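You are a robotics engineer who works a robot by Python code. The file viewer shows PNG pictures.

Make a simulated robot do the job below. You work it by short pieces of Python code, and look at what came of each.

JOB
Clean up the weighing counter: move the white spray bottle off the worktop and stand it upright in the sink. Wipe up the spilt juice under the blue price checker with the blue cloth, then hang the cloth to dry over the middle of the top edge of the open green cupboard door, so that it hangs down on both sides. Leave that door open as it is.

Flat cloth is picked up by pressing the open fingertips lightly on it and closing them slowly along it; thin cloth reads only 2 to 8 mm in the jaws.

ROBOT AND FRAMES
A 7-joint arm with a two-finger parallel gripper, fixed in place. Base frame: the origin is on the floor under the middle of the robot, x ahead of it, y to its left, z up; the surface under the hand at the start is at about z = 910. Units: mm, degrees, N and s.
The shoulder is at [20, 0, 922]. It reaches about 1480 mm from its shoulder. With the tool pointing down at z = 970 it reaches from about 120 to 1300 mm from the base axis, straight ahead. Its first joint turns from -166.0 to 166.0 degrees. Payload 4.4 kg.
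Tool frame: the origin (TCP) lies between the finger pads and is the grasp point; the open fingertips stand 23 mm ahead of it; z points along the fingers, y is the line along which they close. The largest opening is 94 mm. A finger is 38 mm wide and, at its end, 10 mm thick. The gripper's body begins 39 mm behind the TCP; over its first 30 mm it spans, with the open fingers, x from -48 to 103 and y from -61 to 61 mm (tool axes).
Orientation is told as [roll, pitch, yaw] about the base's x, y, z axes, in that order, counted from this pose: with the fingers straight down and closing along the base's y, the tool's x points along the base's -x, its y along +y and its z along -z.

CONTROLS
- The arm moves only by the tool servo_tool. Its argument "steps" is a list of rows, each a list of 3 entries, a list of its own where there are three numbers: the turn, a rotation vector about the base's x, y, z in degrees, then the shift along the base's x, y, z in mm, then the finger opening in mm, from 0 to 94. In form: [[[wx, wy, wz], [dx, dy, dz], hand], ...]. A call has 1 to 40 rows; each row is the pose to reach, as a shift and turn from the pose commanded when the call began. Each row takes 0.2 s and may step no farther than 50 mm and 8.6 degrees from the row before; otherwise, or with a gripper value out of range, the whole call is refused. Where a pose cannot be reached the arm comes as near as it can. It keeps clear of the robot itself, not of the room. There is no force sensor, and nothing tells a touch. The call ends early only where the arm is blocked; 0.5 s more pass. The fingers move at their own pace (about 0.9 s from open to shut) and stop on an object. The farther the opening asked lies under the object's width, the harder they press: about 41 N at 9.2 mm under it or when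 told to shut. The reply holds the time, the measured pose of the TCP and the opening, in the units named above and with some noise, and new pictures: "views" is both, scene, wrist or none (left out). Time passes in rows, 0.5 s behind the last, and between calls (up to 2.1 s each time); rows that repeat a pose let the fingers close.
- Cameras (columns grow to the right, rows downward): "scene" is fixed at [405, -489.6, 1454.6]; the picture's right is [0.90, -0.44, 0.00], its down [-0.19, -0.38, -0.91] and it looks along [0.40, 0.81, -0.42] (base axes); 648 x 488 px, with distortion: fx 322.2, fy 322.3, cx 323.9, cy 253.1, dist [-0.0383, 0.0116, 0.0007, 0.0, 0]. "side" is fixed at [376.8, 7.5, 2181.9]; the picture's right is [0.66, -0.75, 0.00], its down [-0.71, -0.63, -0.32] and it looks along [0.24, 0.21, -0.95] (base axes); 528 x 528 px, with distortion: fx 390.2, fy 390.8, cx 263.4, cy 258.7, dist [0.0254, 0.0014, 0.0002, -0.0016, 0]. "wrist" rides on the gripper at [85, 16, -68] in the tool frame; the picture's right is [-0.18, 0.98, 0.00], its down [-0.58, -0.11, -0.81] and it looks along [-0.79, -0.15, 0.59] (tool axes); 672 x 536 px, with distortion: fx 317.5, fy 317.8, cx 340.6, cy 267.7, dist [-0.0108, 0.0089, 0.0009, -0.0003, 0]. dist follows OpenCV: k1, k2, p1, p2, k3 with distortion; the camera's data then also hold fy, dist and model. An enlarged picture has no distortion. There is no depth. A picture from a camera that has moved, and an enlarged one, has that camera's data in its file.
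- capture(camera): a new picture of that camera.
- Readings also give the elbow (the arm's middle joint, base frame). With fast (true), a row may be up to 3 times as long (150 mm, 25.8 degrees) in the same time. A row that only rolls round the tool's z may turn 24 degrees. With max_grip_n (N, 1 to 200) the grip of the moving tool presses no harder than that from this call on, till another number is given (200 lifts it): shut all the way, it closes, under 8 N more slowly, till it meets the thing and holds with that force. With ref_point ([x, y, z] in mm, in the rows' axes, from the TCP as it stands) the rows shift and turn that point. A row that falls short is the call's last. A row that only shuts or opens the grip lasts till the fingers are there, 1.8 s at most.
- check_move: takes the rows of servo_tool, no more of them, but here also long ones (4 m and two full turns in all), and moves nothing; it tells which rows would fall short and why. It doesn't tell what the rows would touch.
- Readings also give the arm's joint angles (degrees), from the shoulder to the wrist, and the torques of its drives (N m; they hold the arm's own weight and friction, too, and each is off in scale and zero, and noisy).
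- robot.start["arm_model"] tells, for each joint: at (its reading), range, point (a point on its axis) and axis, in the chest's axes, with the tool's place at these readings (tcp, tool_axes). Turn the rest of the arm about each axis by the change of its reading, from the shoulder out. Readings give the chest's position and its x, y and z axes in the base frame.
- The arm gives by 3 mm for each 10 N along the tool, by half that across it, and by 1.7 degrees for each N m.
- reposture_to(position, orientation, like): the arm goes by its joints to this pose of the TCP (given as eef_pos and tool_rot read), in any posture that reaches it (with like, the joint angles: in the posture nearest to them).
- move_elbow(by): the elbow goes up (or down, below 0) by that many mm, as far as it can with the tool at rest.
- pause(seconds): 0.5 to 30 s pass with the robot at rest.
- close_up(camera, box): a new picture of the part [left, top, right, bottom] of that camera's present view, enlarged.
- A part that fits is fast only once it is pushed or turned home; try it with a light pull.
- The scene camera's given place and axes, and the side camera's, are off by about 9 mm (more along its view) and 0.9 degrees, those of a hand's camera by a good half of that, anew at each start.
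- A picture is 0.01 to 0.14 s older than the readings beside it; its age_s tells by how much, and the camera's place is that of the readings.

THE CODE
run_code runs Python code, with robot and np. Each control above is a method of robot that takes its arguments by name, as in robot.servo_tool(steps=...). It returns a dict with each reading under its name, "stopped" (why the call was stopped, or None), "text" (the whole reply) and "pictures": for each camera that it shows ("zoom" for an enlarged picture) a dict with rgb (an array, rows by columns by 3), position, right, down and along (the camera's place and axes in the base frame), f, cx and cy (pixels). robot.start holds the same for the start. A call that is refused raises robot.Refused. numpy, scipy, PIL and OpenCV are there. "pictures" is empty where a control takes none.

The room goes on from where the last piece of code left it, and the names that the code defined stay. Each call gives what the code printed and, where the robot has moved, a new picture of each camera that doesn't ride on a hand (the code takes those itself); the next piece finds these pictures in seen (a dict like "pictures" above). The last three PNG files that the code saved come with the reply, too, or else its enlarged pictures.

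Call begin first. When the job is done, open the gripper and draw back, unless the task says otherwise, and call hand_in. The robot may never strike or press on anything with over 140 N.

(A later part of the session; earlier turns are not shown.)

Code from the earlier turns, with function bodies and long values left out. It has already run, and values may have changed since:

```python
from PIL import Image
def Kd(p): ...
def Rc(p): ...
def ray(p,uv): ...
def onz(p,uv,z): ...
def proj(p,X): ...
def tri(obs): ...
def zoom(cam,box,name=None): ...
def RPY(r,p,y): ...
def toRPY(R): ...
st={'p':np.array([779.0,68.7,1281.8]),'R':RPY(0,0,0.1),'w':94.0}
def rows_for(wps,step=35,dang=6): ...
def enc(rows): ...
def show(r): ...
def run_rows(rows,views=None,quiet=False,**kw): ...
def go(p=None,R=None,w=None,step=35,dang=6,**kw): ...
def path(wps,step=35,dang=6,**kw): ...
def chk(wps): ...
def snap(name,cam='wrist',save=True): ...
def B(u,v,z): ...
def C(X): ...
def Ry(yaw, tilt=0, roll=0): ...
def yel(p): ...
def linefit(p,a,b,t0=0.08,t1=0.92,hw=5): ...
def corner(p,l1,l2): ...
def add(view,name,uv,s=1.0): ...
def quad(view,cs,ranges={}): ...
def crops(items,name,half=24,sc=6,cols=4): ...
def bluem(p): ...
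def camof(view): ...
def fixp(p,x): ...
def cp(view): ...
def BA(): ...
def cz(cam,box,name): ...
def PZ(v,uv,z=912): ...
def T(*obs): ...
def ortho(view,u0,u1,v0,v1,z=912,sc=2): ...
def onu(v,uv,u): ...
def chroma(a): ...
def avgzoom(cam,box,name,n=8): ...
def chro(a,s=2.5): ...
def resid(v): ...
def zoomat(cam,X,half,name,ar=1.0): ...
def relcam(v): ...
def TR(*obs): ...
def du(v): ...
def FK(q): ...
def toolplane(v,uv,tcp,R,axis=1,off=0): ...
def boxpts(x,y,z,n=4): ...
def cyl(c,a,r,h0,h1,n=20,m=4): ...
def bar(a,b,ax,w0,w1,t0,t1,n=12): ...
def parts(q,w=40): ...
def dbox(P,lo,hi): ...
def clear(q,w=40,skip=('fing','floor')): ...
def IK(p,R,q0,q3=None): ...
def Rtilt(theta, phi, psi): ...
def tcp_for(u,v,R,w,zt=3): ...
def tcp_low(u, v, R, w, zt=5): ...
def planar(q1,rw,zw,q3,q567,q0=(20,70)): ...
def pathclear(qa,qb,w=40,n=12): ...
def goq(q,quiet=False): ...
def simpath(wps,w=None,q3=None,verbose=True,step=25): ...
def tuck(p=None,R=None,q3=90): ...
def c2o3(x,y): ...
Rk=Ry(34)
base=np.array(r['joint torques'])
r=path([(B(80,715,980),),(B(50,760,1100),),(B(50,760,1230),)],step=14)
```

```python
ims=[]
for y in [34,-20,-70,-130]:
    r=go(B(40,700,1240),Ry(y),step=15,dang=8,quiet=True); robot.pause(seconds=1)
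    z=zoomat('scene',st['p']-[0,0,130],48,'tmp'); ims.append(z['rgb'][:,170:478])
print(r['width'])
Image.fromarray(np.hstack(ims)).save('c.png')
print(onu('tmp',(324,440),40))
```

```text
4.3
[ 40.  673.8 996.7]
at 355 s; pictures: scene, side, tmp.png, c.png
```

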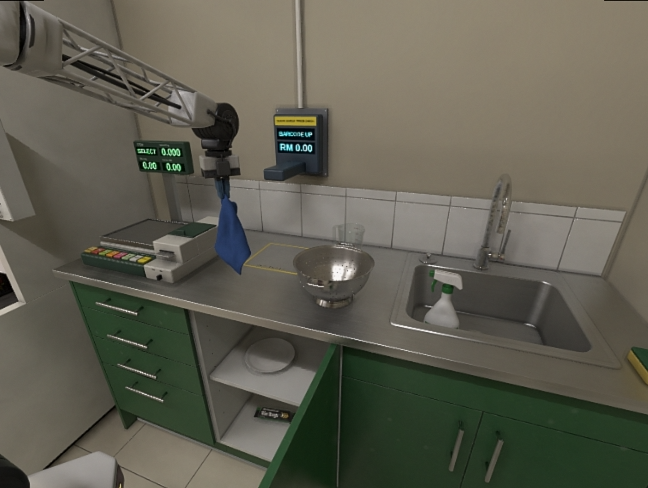

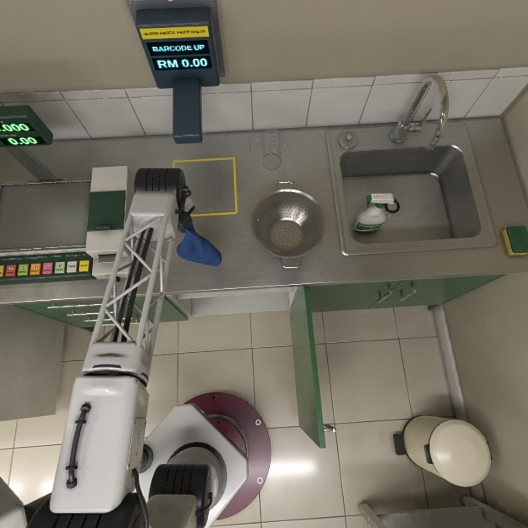

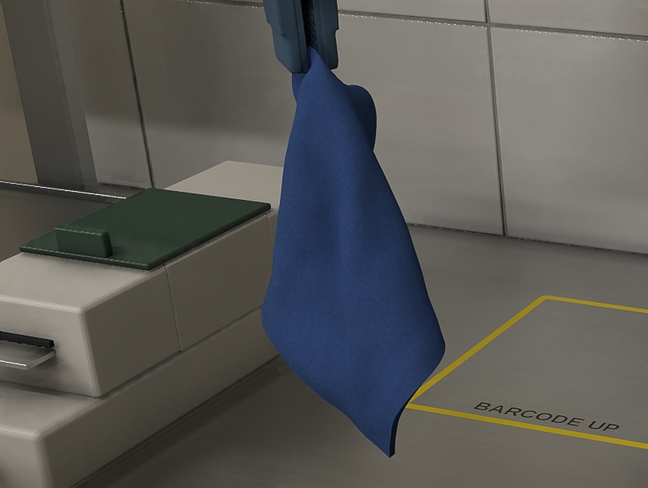

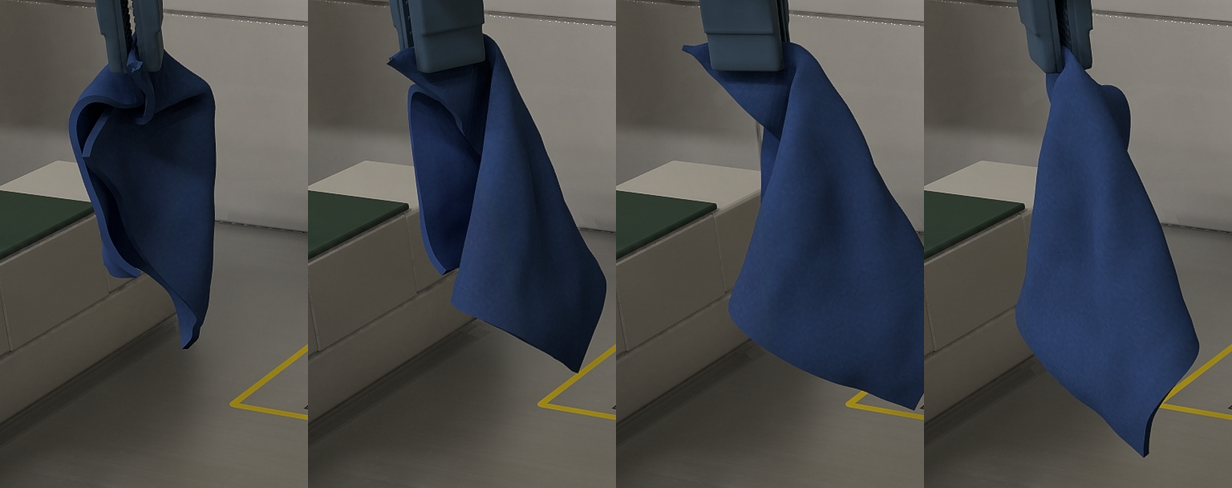

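```python
def bright(a,g=0.6): return (255*(np.clip(a/255*1.5,0,1))**g).astype(np.uint8)
ims=[]
for y in [15,50,85,120]:
    r=go(B(40,700,1290),Ry(y),step=15,dang=8,quiet=True); robot.pause(seconds=1)
    z=zoomat('scene',st['p']-[0,0,115],41,'tmp%d'%y); ims.append(bright(z['rgb'][:,150:498]))
print(r['width'],r['joint angles'])
Image.fromarray(np.hstack(ims[:2])).resize((1044,732),Image.BICUBIC).save('c.png');Image.fromarray(np.hstack(ims[2:])).resize((1044,732),Image.BICUBIC).save('c2.png')
```

```text
4.3 [-40.8, -10.8, 25.6, 89.0, 0.1, 76.4, -122.4]
at 371 s; pictures: scene, side, tmp120.png, c.png, c2.png
```

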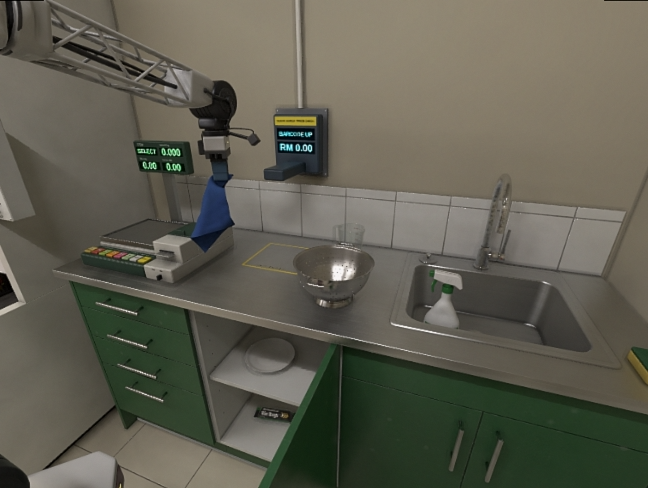

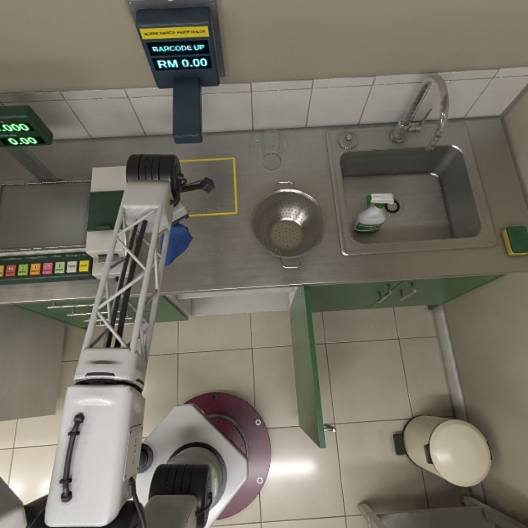

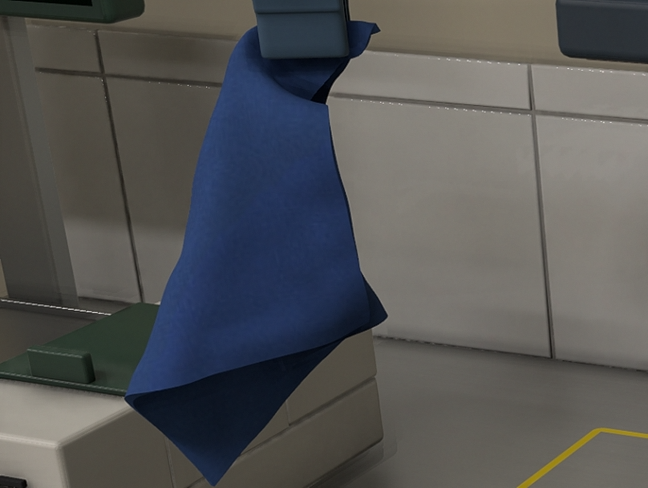

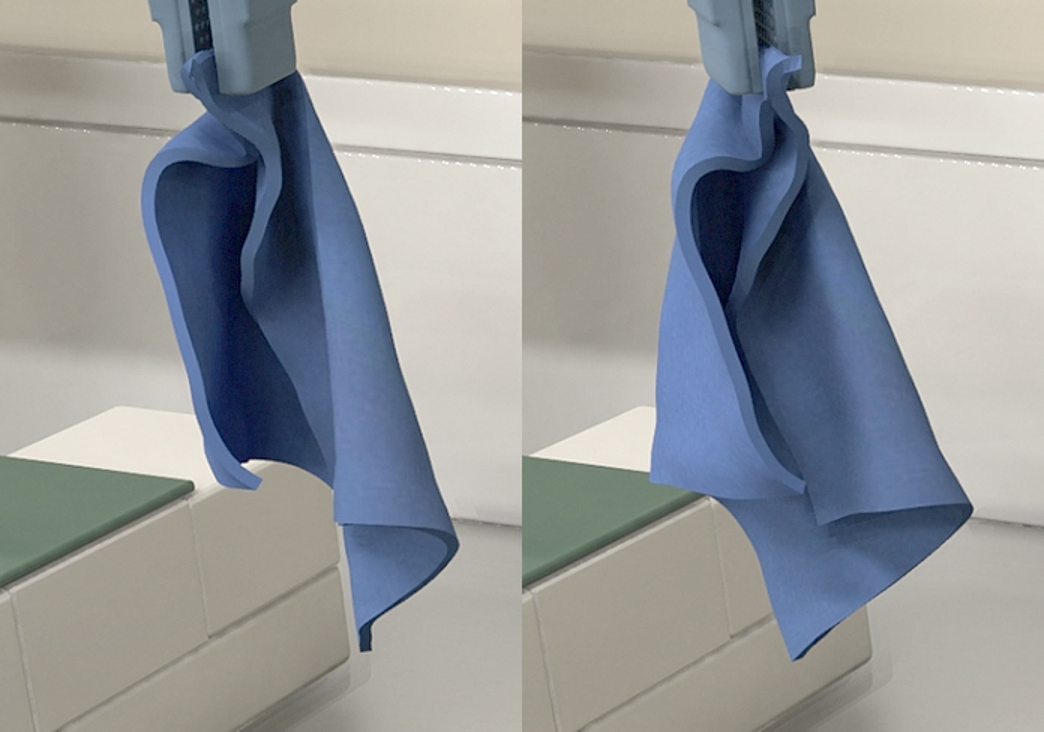

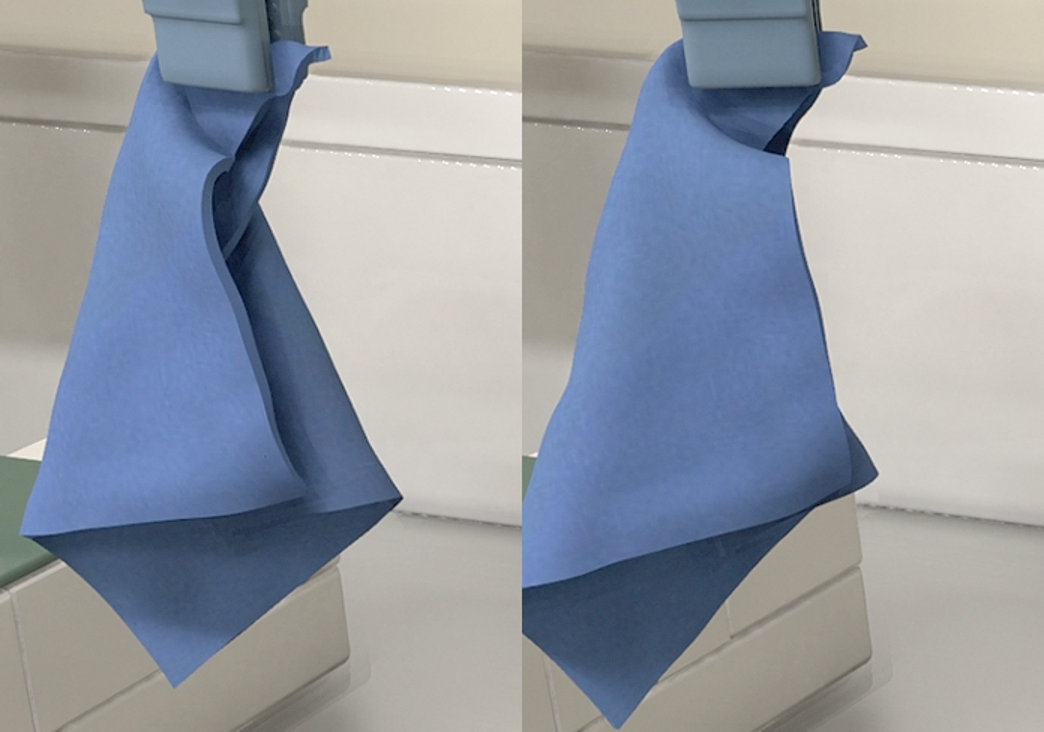

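```python
r=path([(B(20,740,1250),Ry(0)),(B(-30,800,1230),Ry(-135))],step=15,dang=8,quiet=True)
wps=[(B(-80,880,1215),Ry(-135,-30)),(B(-80,880,1165),),(B(-30,835,1135),),(B(50,760,1030),Ry(-135,-35)),(B(115,695,960),Ry(-135,-40)),(B(130,680,950),)]
chk(wps)
r=path(wps[:1],step=12); robot.pause(seconds=1.5); zoomat('scene',B(0,800,1050),75,'t1')
r=path(wps[1:3],step=10); zoomat('scene',B(0,800,1030),75,'t2')
```

```text
every row is in reach
t 381.6 pos [590.2, 658.9, 1212.8] rot [0.2, 29.9, -91.9] w 4.3 stop None 
  q [-45.2, -0.5, 28.9, 81.6, 26.1, 50.1, 123.7] tau [-1.54, -34.81, -50.23, -30.03, 0.57, -0.17, 0.38] elbow [158.2, 142.4, 1535.1]
t 386.5 pos [589.8, 592.0, 1135.0] rot [0.2, 29.9, -91.9] w 4.2 stop None 
  q [-41.6, -5.3, 35.2, 87.1, 30.2, 45.5, 115.4] tau [-0.85, -31.1, -48.43, -28.14, 0.7, -0.14, 0.33] elbow [154.0, 118.7, 1528.4]
at 387 s; pictures: scene, side, t1.png, t2.png
```

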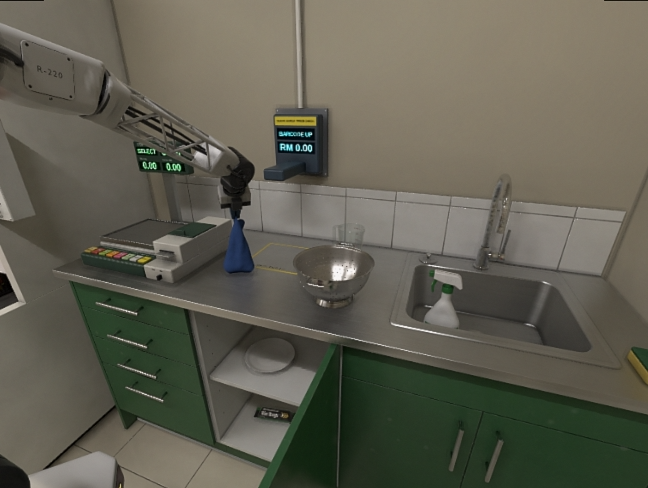

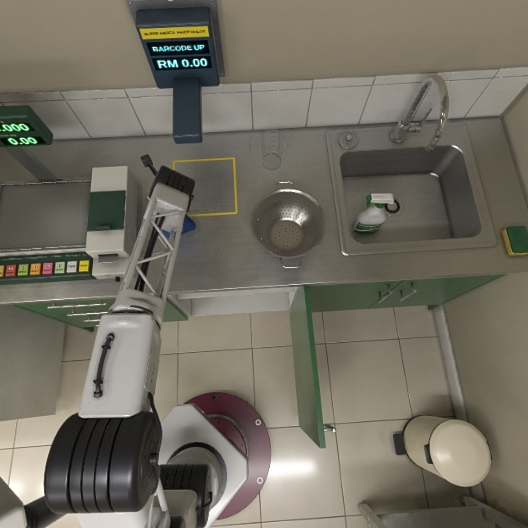

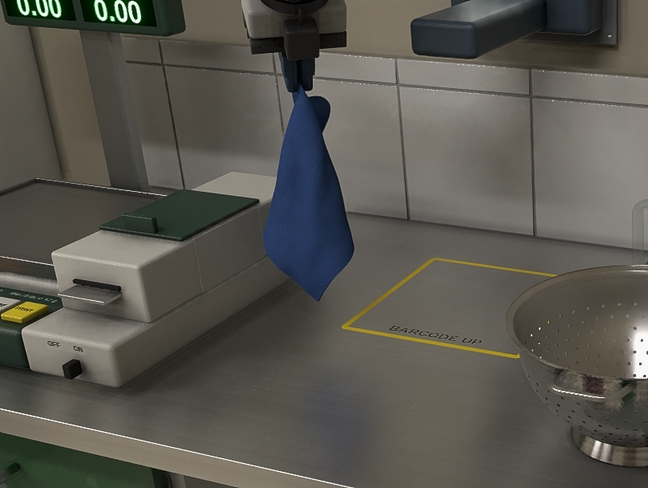

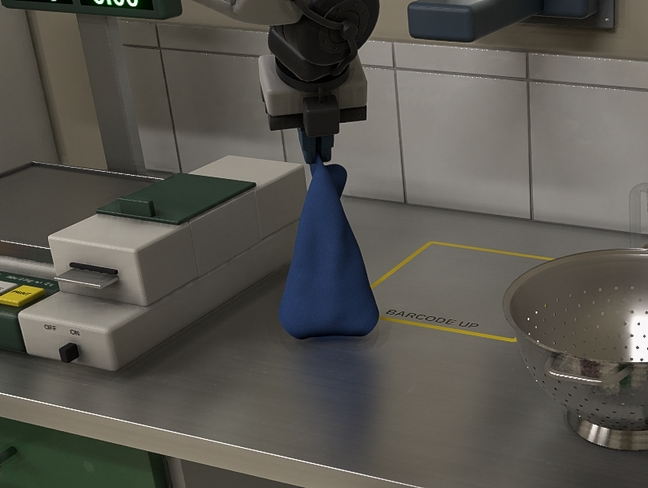

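```python
r=path(wps[3:],step=10); snap('t3')
r=run_rows([(st['p'].copy(),st['R'],w) for w in [10,22,40,60]],quiet=True)
r=path([(B(140,665,1040),Ry(-135,-25),90),(B(60,640,1130),Ry(-60,-10)),(B(30,720,1150),Ry(0,-25))],step=25,dang=8)
snap('t4',save=False)
Image.fromarray(ortho('t4',-170,220,590,950,z=918,sc=2.2)).save('c.png')
zoomat('scene',B(40,770,920),45,'t4c');
```

```text
t 393.4 pos [584.0, 369.4, 949.4] rot [-0.2, 40.0, -92.0] w 4.3 stop None 
  q [-24.5, -17.6, 54.0, 98.1, 58.7, 42.4, 72.3] tau [-0.25, -22.78, -46.3, -23.15, 0.78, 0.39, 0.36] elbow [145.0, 57.5, 1489.2]
t 405.0 pos [547.0, 469.8, 1150.8] rot [0.1, 25.2, 43.0] w 90.4 stop None 
  q [-41.8, -2.1, 31.5, 85.6, -0.4, 90.2, -1.0] tau [-1.07, -33.31, -48.67, -27.58, 0.23, 0.92, 0.28] elbow [167.8, 127.5, 1532.8]
at 405 s; pictures: scene, side, t3.png, c.png, t4c.png
```

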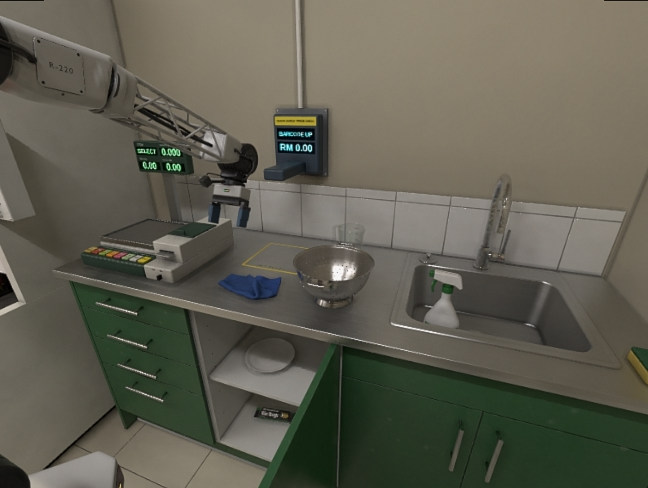

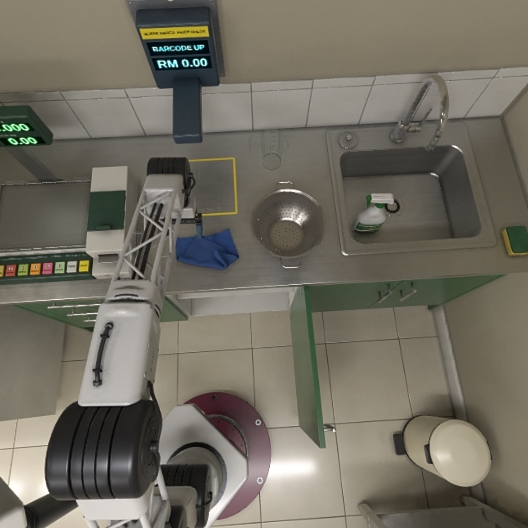

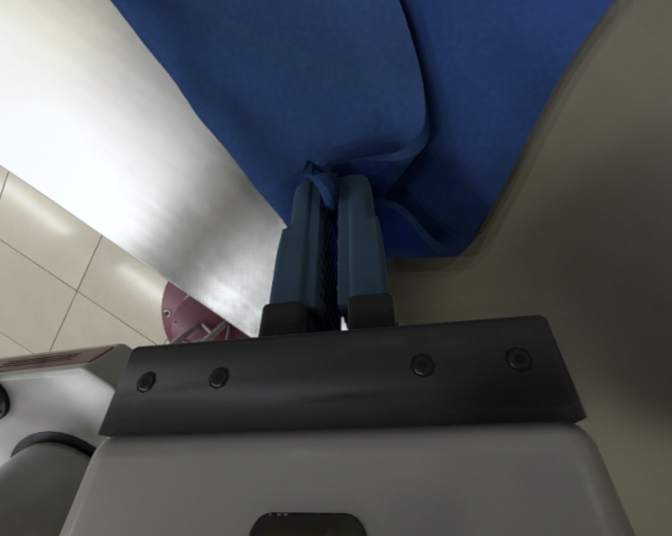

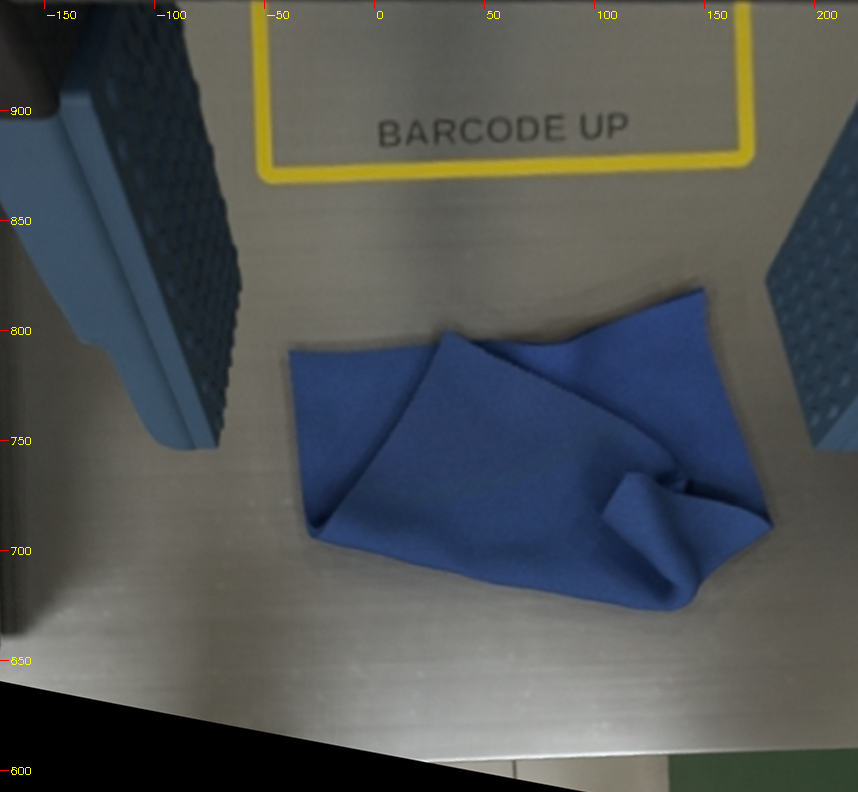

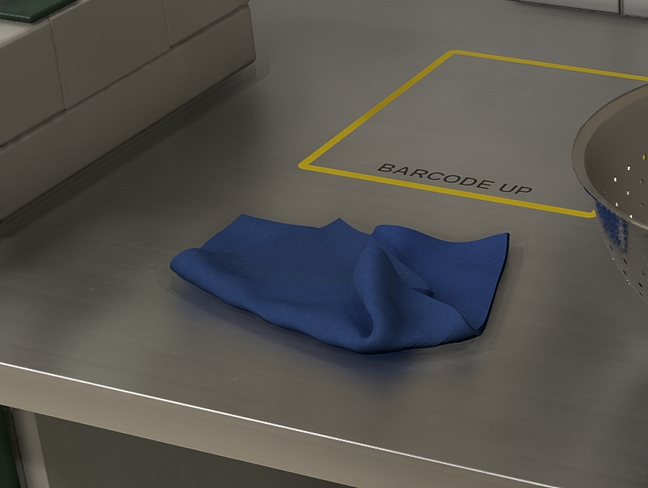

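```python
r=path([(B(20,760,1060),Ry(-45,0)),(B(-10,800,985),Ry(-90,5))],step=20,dang=8); snap('u1')
r=path([(B(20,800,1020),Ry(-130,0)),(B(25,835,980),Ry(-160,0))],step=20,dang=8); snap('u2')
r=path([(B(50,770,1030),Ry(-80,0)),(B(40,740,985),Ry(10,0))],step=20,dang=8); snap('u3');
```

```text
t 408.0 pos [578.0, 554.7, 985.4] rot [-0.3, -4.8, -47.4] w 90.4 stop None 
  q [-45.9, -0.7, 41.2, 85.2, -5.9, 55.0, 96.6] tau [-0.69, -35.98, -51.59, -26.21, 0.01, 0.21, 0.16] elbow [193.5, 181.5, 1485.2]
t 410.4 pos [627.6, 551.5, 980.1] rot [0.0, -0.2, -117.0] w 90.4 stop None 
  q [-42.2, 2.7, 40.1, 82.1, 0.0, 55.2, 159.2] tau [-1.6, -38.16, -52.32, -25.32, -0.01, 0.19, 0.23] elbow [229.4, 189.0, 1474.0]
t 415.4 pos [568.2, 474.7, 986.8] rot [-0.1, -0.1, 53.1] w 90.4 stop None 
  q [-41.0, -6.3, 42.3, 91.4, -0.2, 52.5, -12.0] tau [-1.0, -30.78, -48.91, -25.79, 0.14, 0.28, 0.45] elbow [172.1, 130.2, 1502.0]
at 415 s; pictures: scene, side, u1.png, u2.png, u3.png
```

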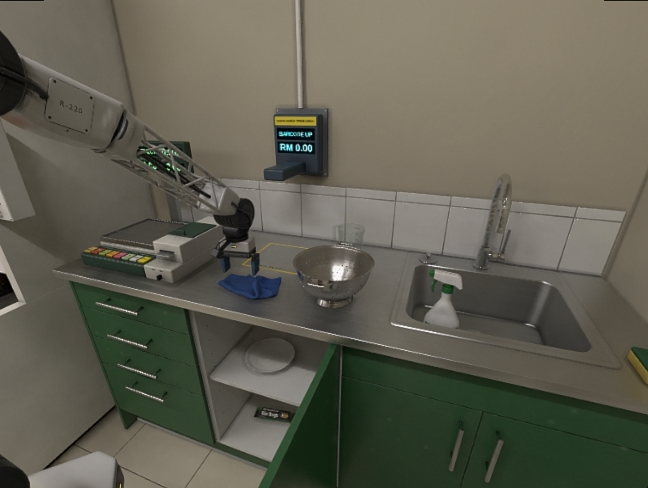

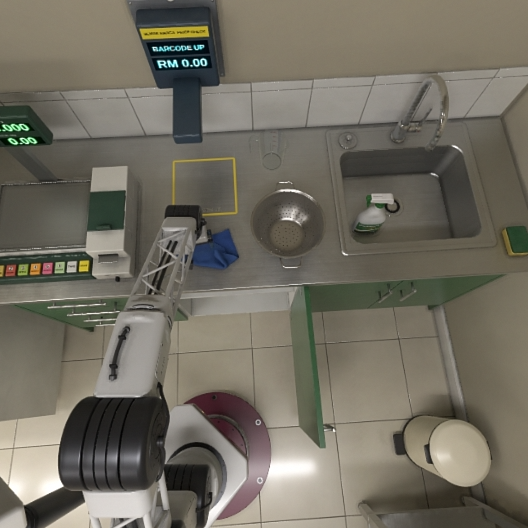

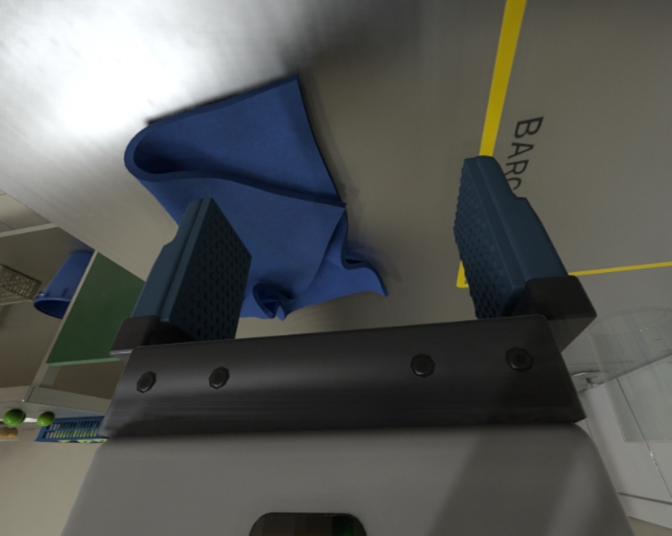

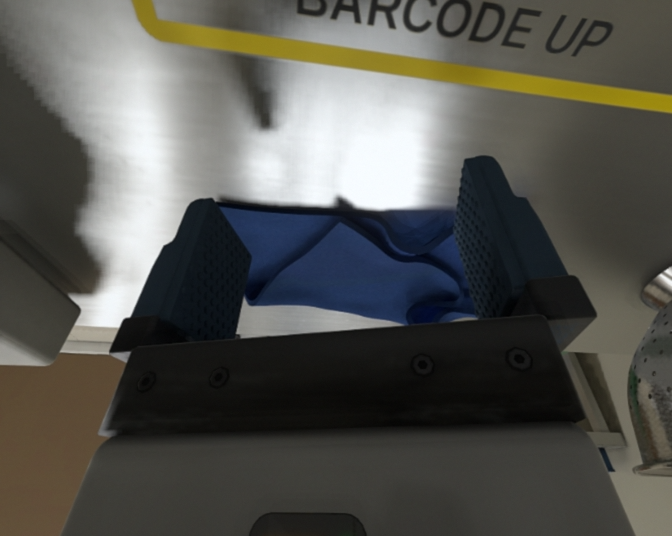

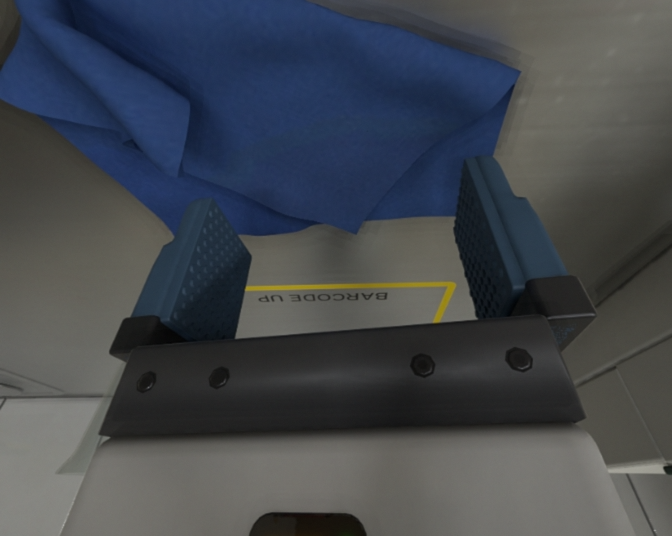

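```python
print(T(('u1',(345,207)),('u2',(339,218)),('u3',(357,234))))
Rs_=Ry(79)
r=path([(B(30,800,1010),Ry(45),30),(B(30,828,980),Rs_,0),(B(30,828,940.5),Rs_,0)],step=12,dang=8); snap('u4',save=False)
r=path([(B(18,765,940.5),)],step=6); snap('u5'); zoomat('scene',B(40,740,930),45,'u5c')
```

```text
(array([ 30.3, 797.3, 923.2]), [1.0, 0.9, 1.6])
t 418.7 pos [627.3, 541.6, 940.0] rot [0.1, 0.0, 121.9] w 0.0 stop None 
  q [-41.8, 3.0, 42.4, 82.6, 0.1, 52.0, -80.1] tau [-1.29, -38.17, -52.44, -24.6, 0.2, 0.16, 0.26] elbow [236.1, 196.2, 1463.0]
t 421.3 pos [571.3, 508.9, 940.5] rot [0.0, 0.0, 121.8] w 0.0 stop None 
  q [-42.6, -2.9, 44.0, 89.1, 0.1, 49.8, -79.2] tau [-1.84, -32.98, -50.59, -25.12, -0.03, 0.36, 0.23] elbow [199.6, 164.4, 1482.0]
at 421 s; pictures: scene, side, u5.png, u5c.png
```

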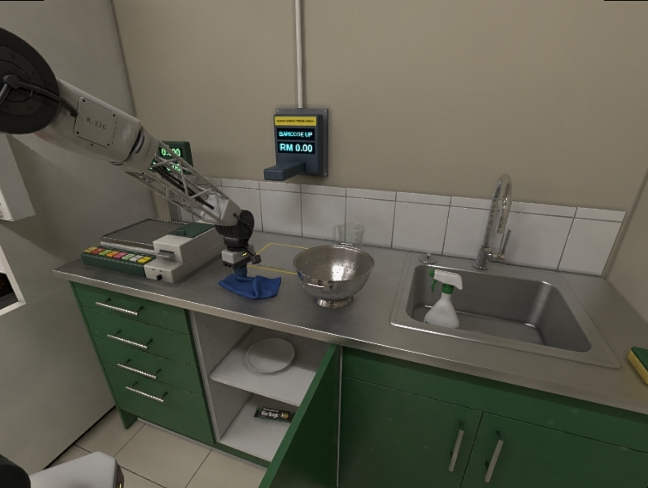

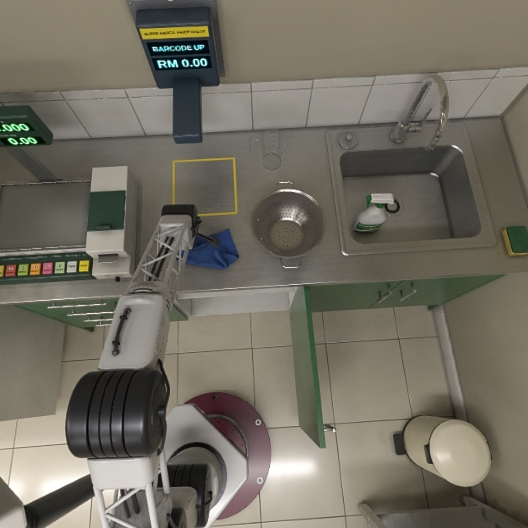

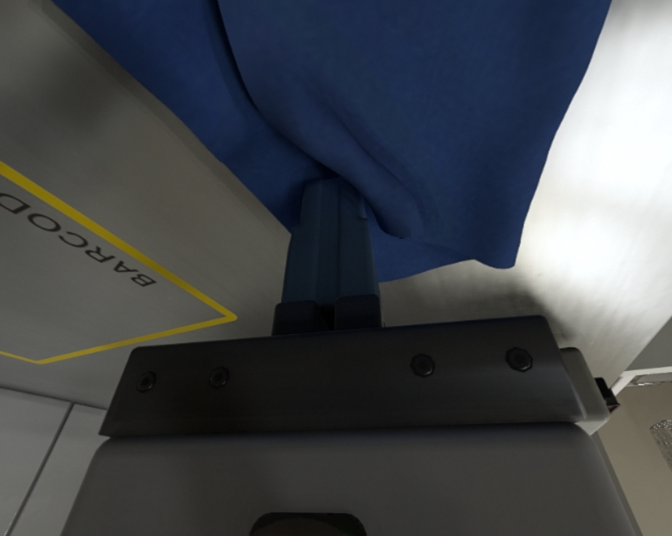

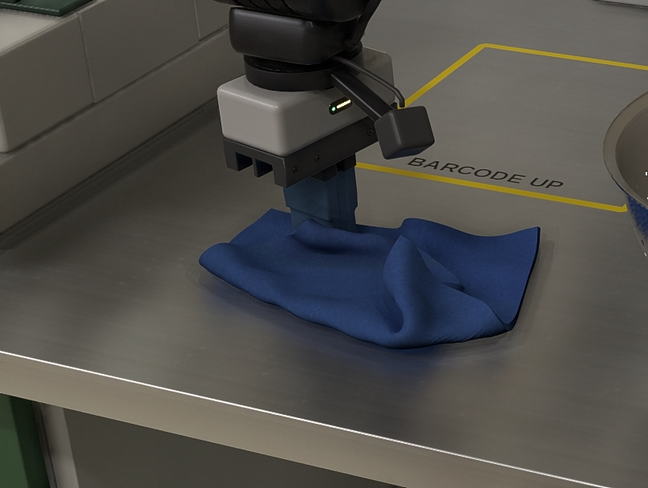

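```python
r=path([(B(10,715,940.5),)],step=6); zoomat('scene',B(40,720,930),45,'u6c')
r=path([(B(3,675,940.5),)],step=6); snap('u7'); zoomat('scene',B(40,720,930),45,'u7c');
```

```text
t 423.5 pos [529.6, 480.0, 940.3] rot [0.1, 0.1, 121.9] w 0.0 stop None 
  q [-43.3, -7.4, 44.9, 94.1, 0.1, 48.3, -78.6] tau [-1.11, -29.02, -48.19, -24.01, 0.14, 0.45, 0.13] elbow [167.2, 138.5, 1494.8]
t 425.4 pos [495.7, 458.3, 941.3] rot [0.1, 0.1, 121.9] w 0.0 stop None 
  q [-43.9, -10.8, 45.5, 98.0, 0.1, 47.3, -78.0] tau [-0.4, -25.76, -46.49, -24.4, 0.1, 0.35, 0.2] elbow [141.9, 115.8, 1501.9]
at 425 s; pictures: scene, side, u6c.png, u7.png, u7c.png
```

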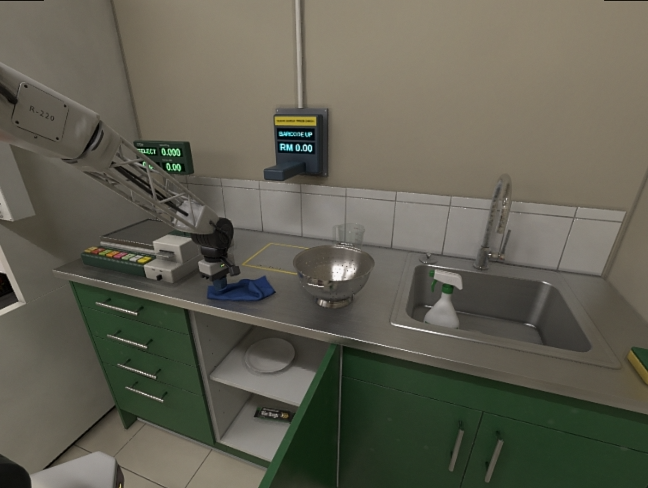

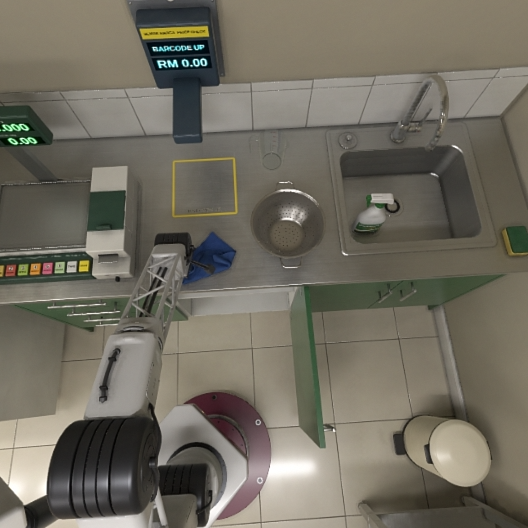

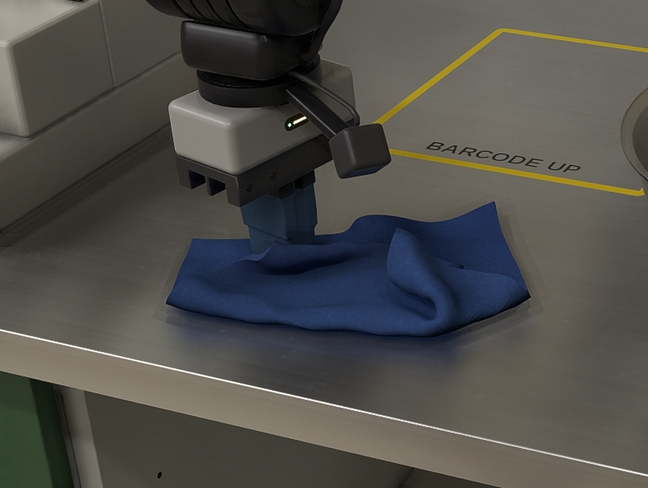

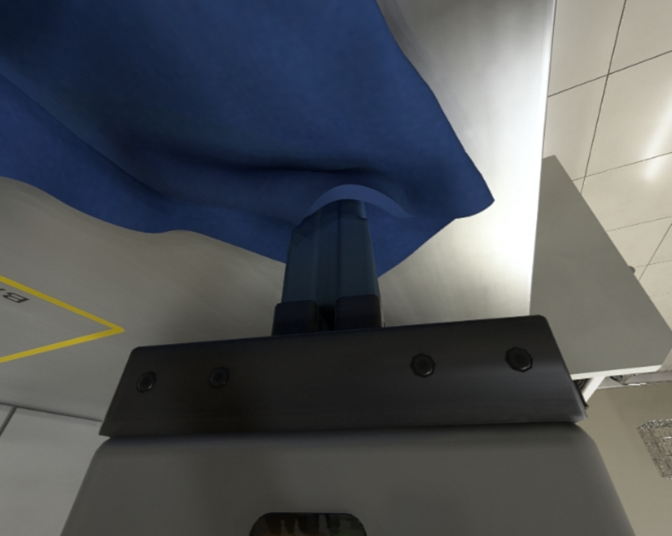

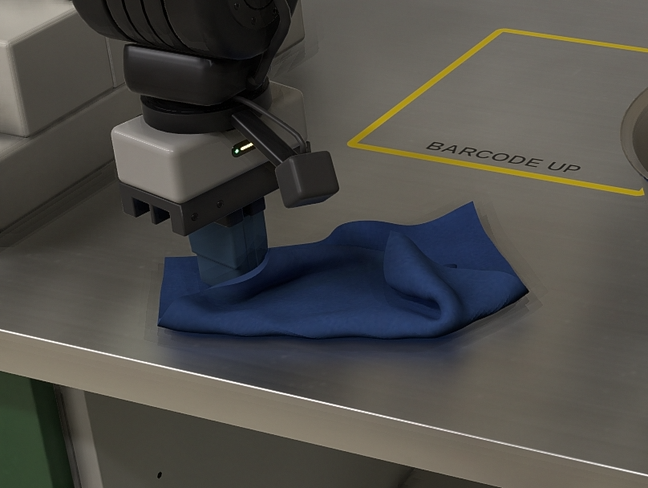

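```python
r=path([(B(3,680,1000),),(B(20,690,1080),Ry(30,-10),90),(B(30,690,1150),Ry(0,-25))],step=20,dang=8)
def top(name):
    snap(name,save=False); Image.fromarray(bright(ortho(name,-170,220,570,930,z=918,sc=2.2),0.8)).save('c.png')
    zoomat('scene',B(40,740,920),45,name+'c')
top('v1')
```

```text
t 428.9 pos [525.1, 448.4, 1149.8] rot [-0.1, 25.0, 43.0] w 90.2 stop None 
  q [-41.7, -5.9, 33.7, 87.8, -0.6, 89.5, -1.1] tau [-0.55, -32.0, -49.22, -28.03, 0.24, 0.93, 0.17] elbow [144.9, 109.3, 1535.5]
at 429 s; pictures: scene, side, c.png, v1c.png
```

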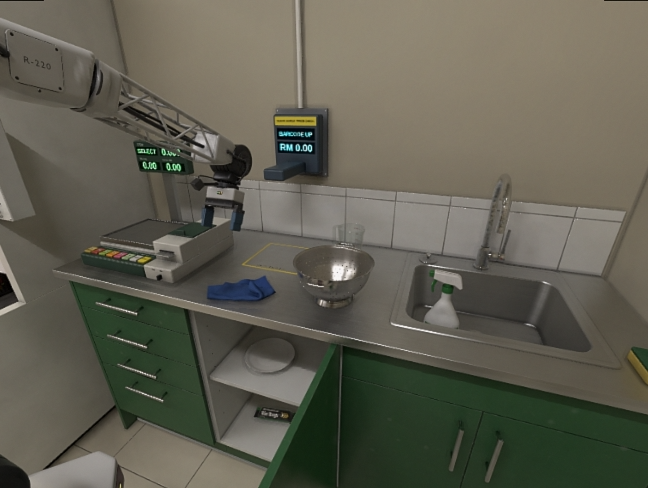

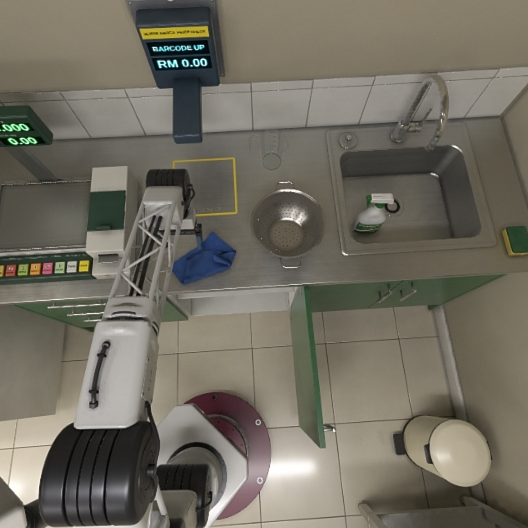

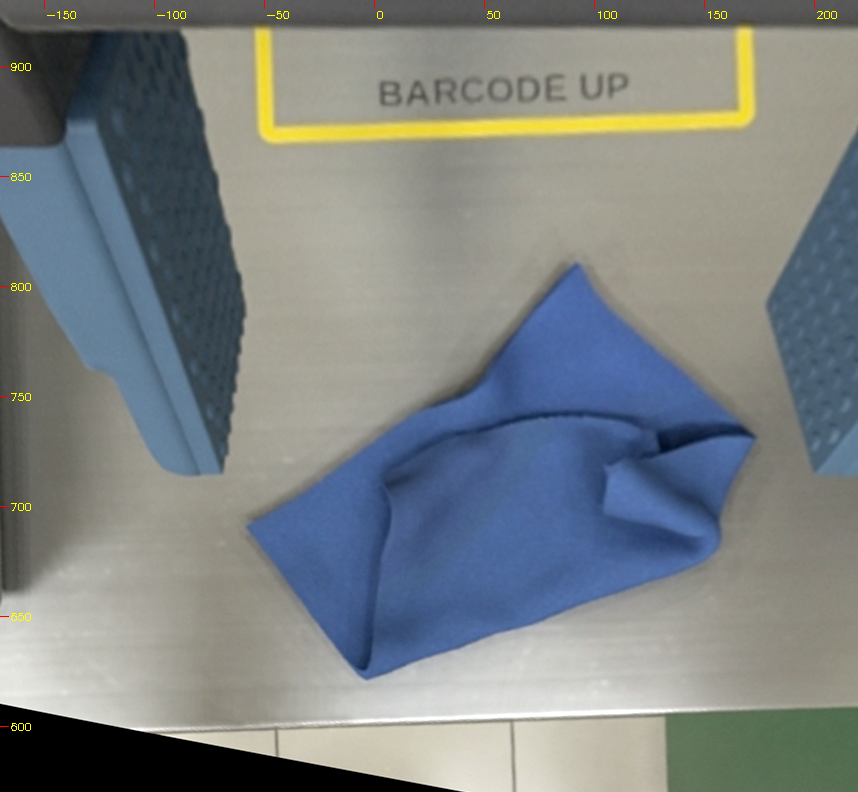

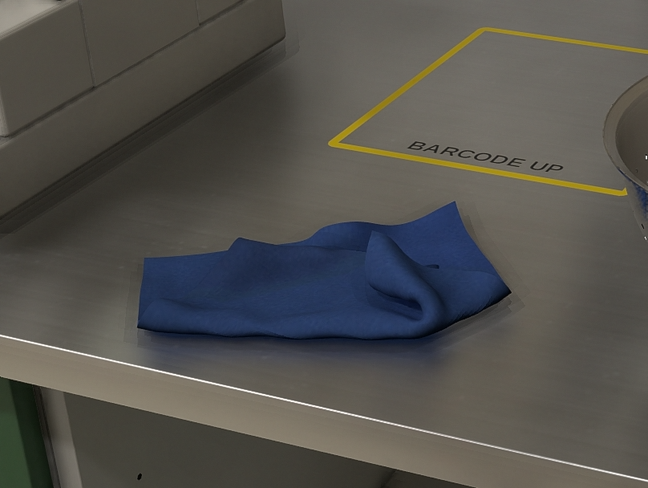

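```python
Rs_=Ry(0)
r=path([(B(55,685,1020),Rs_,30),(B(55,685,960),Rs_,30),(B(55,685,948),)],step=15,dang=8,quiet=True); base=np.array(r['joint torques'])
for z in [944,942,940.5,939,937.5]:
    r=go(B(55,685,z),step=4,quiet=True); tq=np.array(r['joint torques']); print(z,C(r['eef_pos']),(tq-base)[1:6])
    if (tq-base)[1:4].sum()>6: break
r=path([(B(35,815,z),)],step=9)
r=path([(B(35,815,1010),),(B(30,780,1080),Ry(0,-10),90),(B(30,740,1150),Ry(0,-25))],step=20,dang=8)
def top(name,v0=600):
    snap(name,save=False); Image.fromarray(bright(ortho(name,-170,220,v0,v0+370,z=918,sc=2.2),0.8)).save('c.png')
    zoomat('scene',B(40,v0+180,920),45,name+'c')
top('v2')
```

```text
944 [ 54.9 685.3 943.6] [-0.1 -0.7  0.   0.   0. ]
942 [ 55.5 685.  943. ] [ 0.3  0.9  0.5  0.  -0.1]
940.5 [ 55.8 685.6 941.1] [ 1.1  2.   1.1  0.1 -0.1]
939 [ 54.2 685.1 940.1] [ 1.8  2.3  2.   0.  -0.1]
t 437.3 pos [619.5, 529.9, 940.5] rot [-0.1, 0.2, 43.0] w 29.8 stop None 
  q [-41.5, 1.2, 43.7, 83.3, 0.0, 52.0, -1.5] tau [-1.37, -34.72, -47.75, -23.92, 0.27, -0.14, 0.16] elbow [229.6, 188.0, 1463.3]
t 440.3 pos [561.4, 481.3, 1150.7] rot [0.2, 25.1, 43.2] w 89.5 stop None 
  q [-41.7, -1.2, 32.6, 82.9, -0.4, 90.7, -1.3] tau [-1.74, -33.36, -50.36, -27.71, 0.14, 1.08, 0.21] elbow [178.2, 141.3, 1523.2]
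at 440 s; pictures: scene, side, c.png, v2c.png
```

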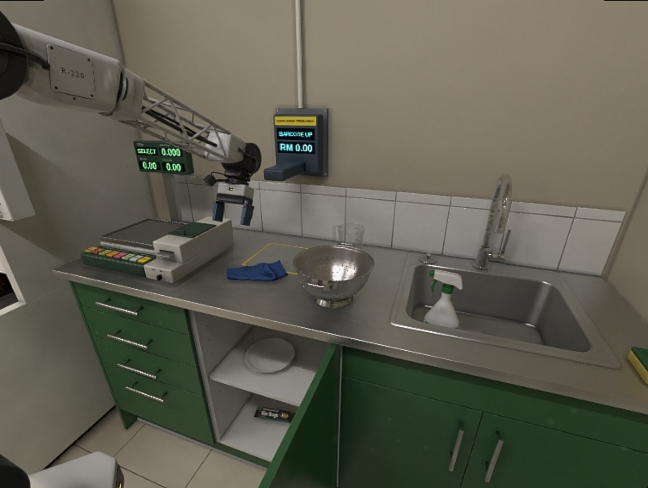

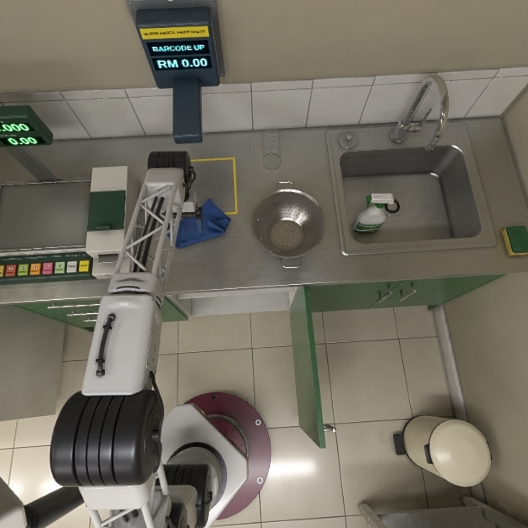

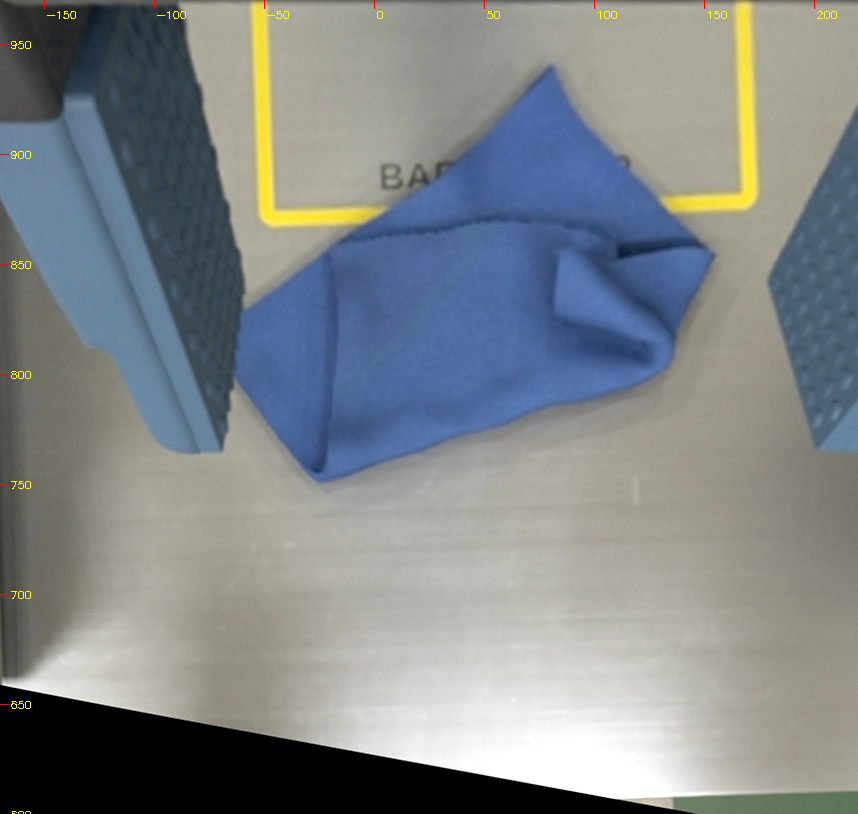

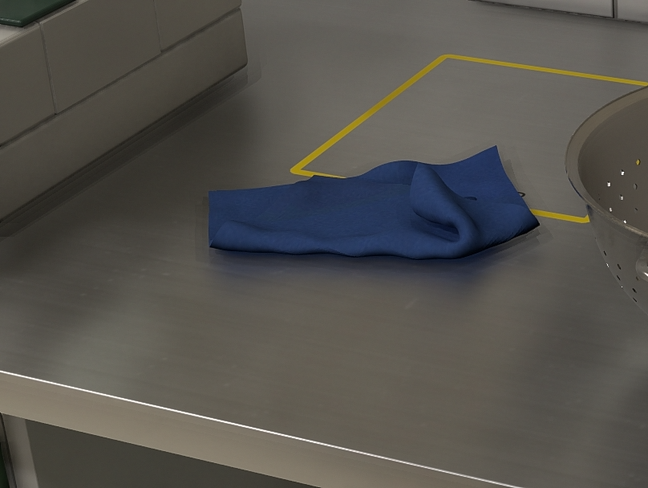

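```python
def o2p(view,u,v,z=918): return proj(cp(view),B(u,v,z))[0]
print(T(('v2',o2p('v2',88,857)),('v2c',(417,163))),T(('v2',o2p('v2',82,829)),('v2c',(411,203))),T(('v2',o2p('v2',128,808)),('v2c',(462,240))))
Rs_=Ry(53)
r=path([(B(70,790,1060),Ry(30),70),(B(92,828,1010),Rs_,70)],step=20,dang=8); snap('v3')
r=path([(B(92,828,955),)],step=10); snap('v4'); zoomat('scene',B(90,830,940),42,'v4c');
```

```text
(array([ 77.5, 834.1, 960.2]), [2.0, 2.0]) (array([ 77.8, 820.6, 937. ]), [0.6, 0.6]) (array([124. , 803.7, 928. ]), [0.9, 0.9])
t 442.7 pos [670.2, 499.6, 1009.0] rot [0.3, 0.0, 96.0] w 69.8 stop None 
  q [-37.5, 1.0, 40.5, 80.9, 0.2, 57.8, -58.5] tau [-1.55, -38.05, -52.99, -26.65, 0.02, 0.13, 0.28] elbow [232.2, 162.4, 1480.7]
t 444.3 pos [670.0, 497.9, 956.2] rot [0.3, 0.0, 95.9] w 69.8 stop None 
  q [-37.5, 2.5, 42.4, 81.7, 0.1, 53.7, -58.4] tau [-0.26, -37.4, -52.3, -25.39, 0.05, 0.13, 0.34] elbow [251.8, 175.9, 1466.5]
at 444 s; pictures: scene, side, v3.png, v4.png, v4c.png
```

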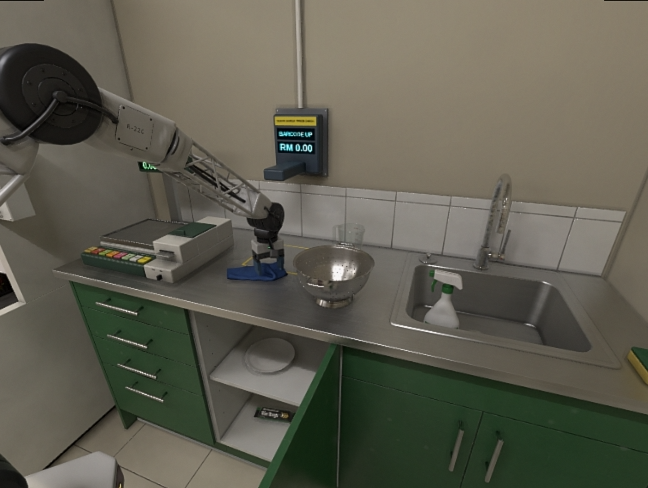

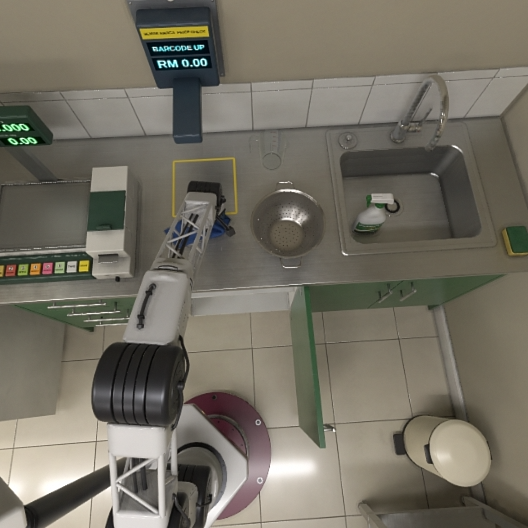

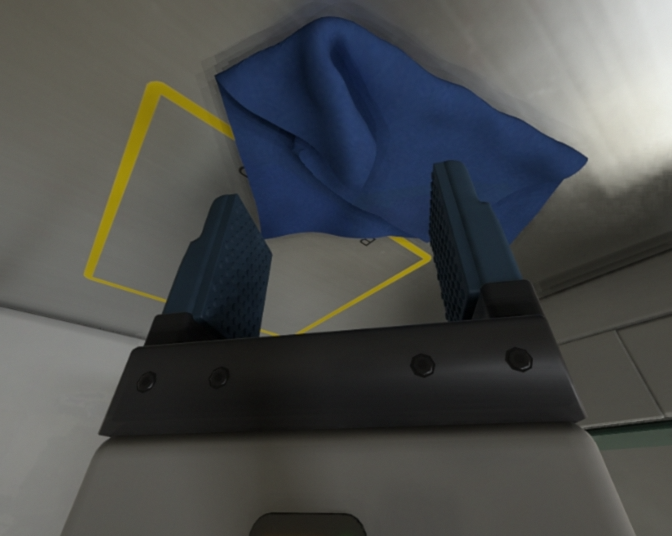

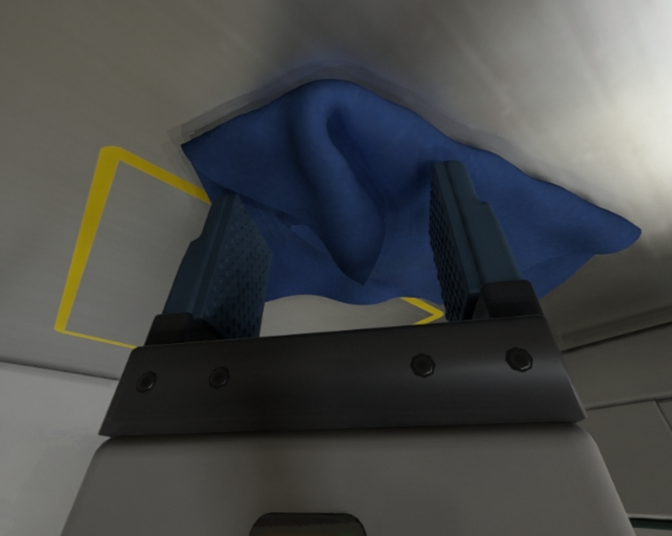

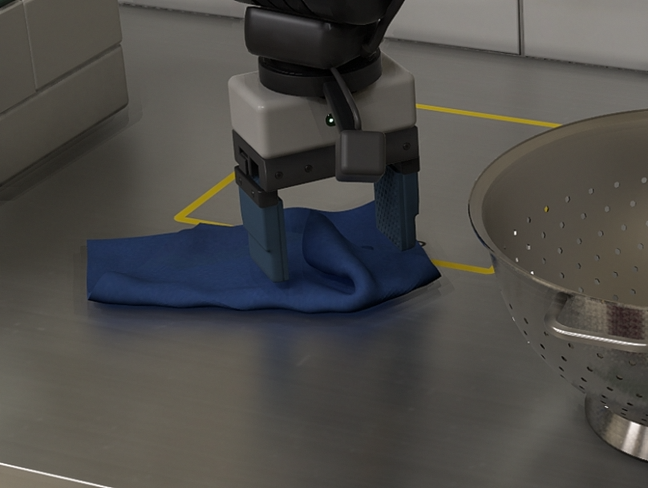

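```python
r=go(B(87,825,954),step=5,quiet=True)
r=run_rows([(st['p'].copy(),st['R'],w) for w in [55,40,28,18,8,0,0]])
r=path([(B(87,820,1000),),(B(90,785,1040),Ry(45))],step=9); zoomat('scene',B(60,790,970),50,'v5c')
r=path([(B(105,730,1025),Ry(38)),(B(120,690,975),Ry(35))],step=9); zoomat('scene',B(60,760,950),50,'v6c'); snap('v6');
```

```text
t 448.0 pos [662.5, 498.9, 953.5] rot [0.4, 0.1, 95.9] w 4.5 stop None 
  q [-37.8, 2.3, 42.5, 82.0, 0.1, 53.4, -58.1] tau [-1.75, -37.29, -51.95, -24.97, 0.11, 0.43, 0.16] elbow [244.7, 173.8, 1467.7]
t 450.8 pos [635.2, 469.3, 1039.5] rot [0.2, -0.3, 88.1] w 4.5 stop None 
  q [-37.3, -3.7, 40.0, 85.4, 0.3, 58.3, -51.0] tau [-1.13, -32.78, -50.92, -27.02, 0.14, 0.47, 0.34] elbow [192.9, 134.0, 1502.2]
t 454.4 pos [586.2, 382.2, 974.6] rot [-0.1, -0.1, 78.1] w 4.5 stop None 
  q [-34.1, -10.3, 44.2, 95.2, -0.1, 50.8, -44.0] tau [-1.22, -27.18, -47.08, -24.88, 0.15, 0.2, 0.34] elbow [158.9, 97.5, 1508.0]
at 454 s; pictures: scene, side, v5c.png, v6c.png, v6.png
```

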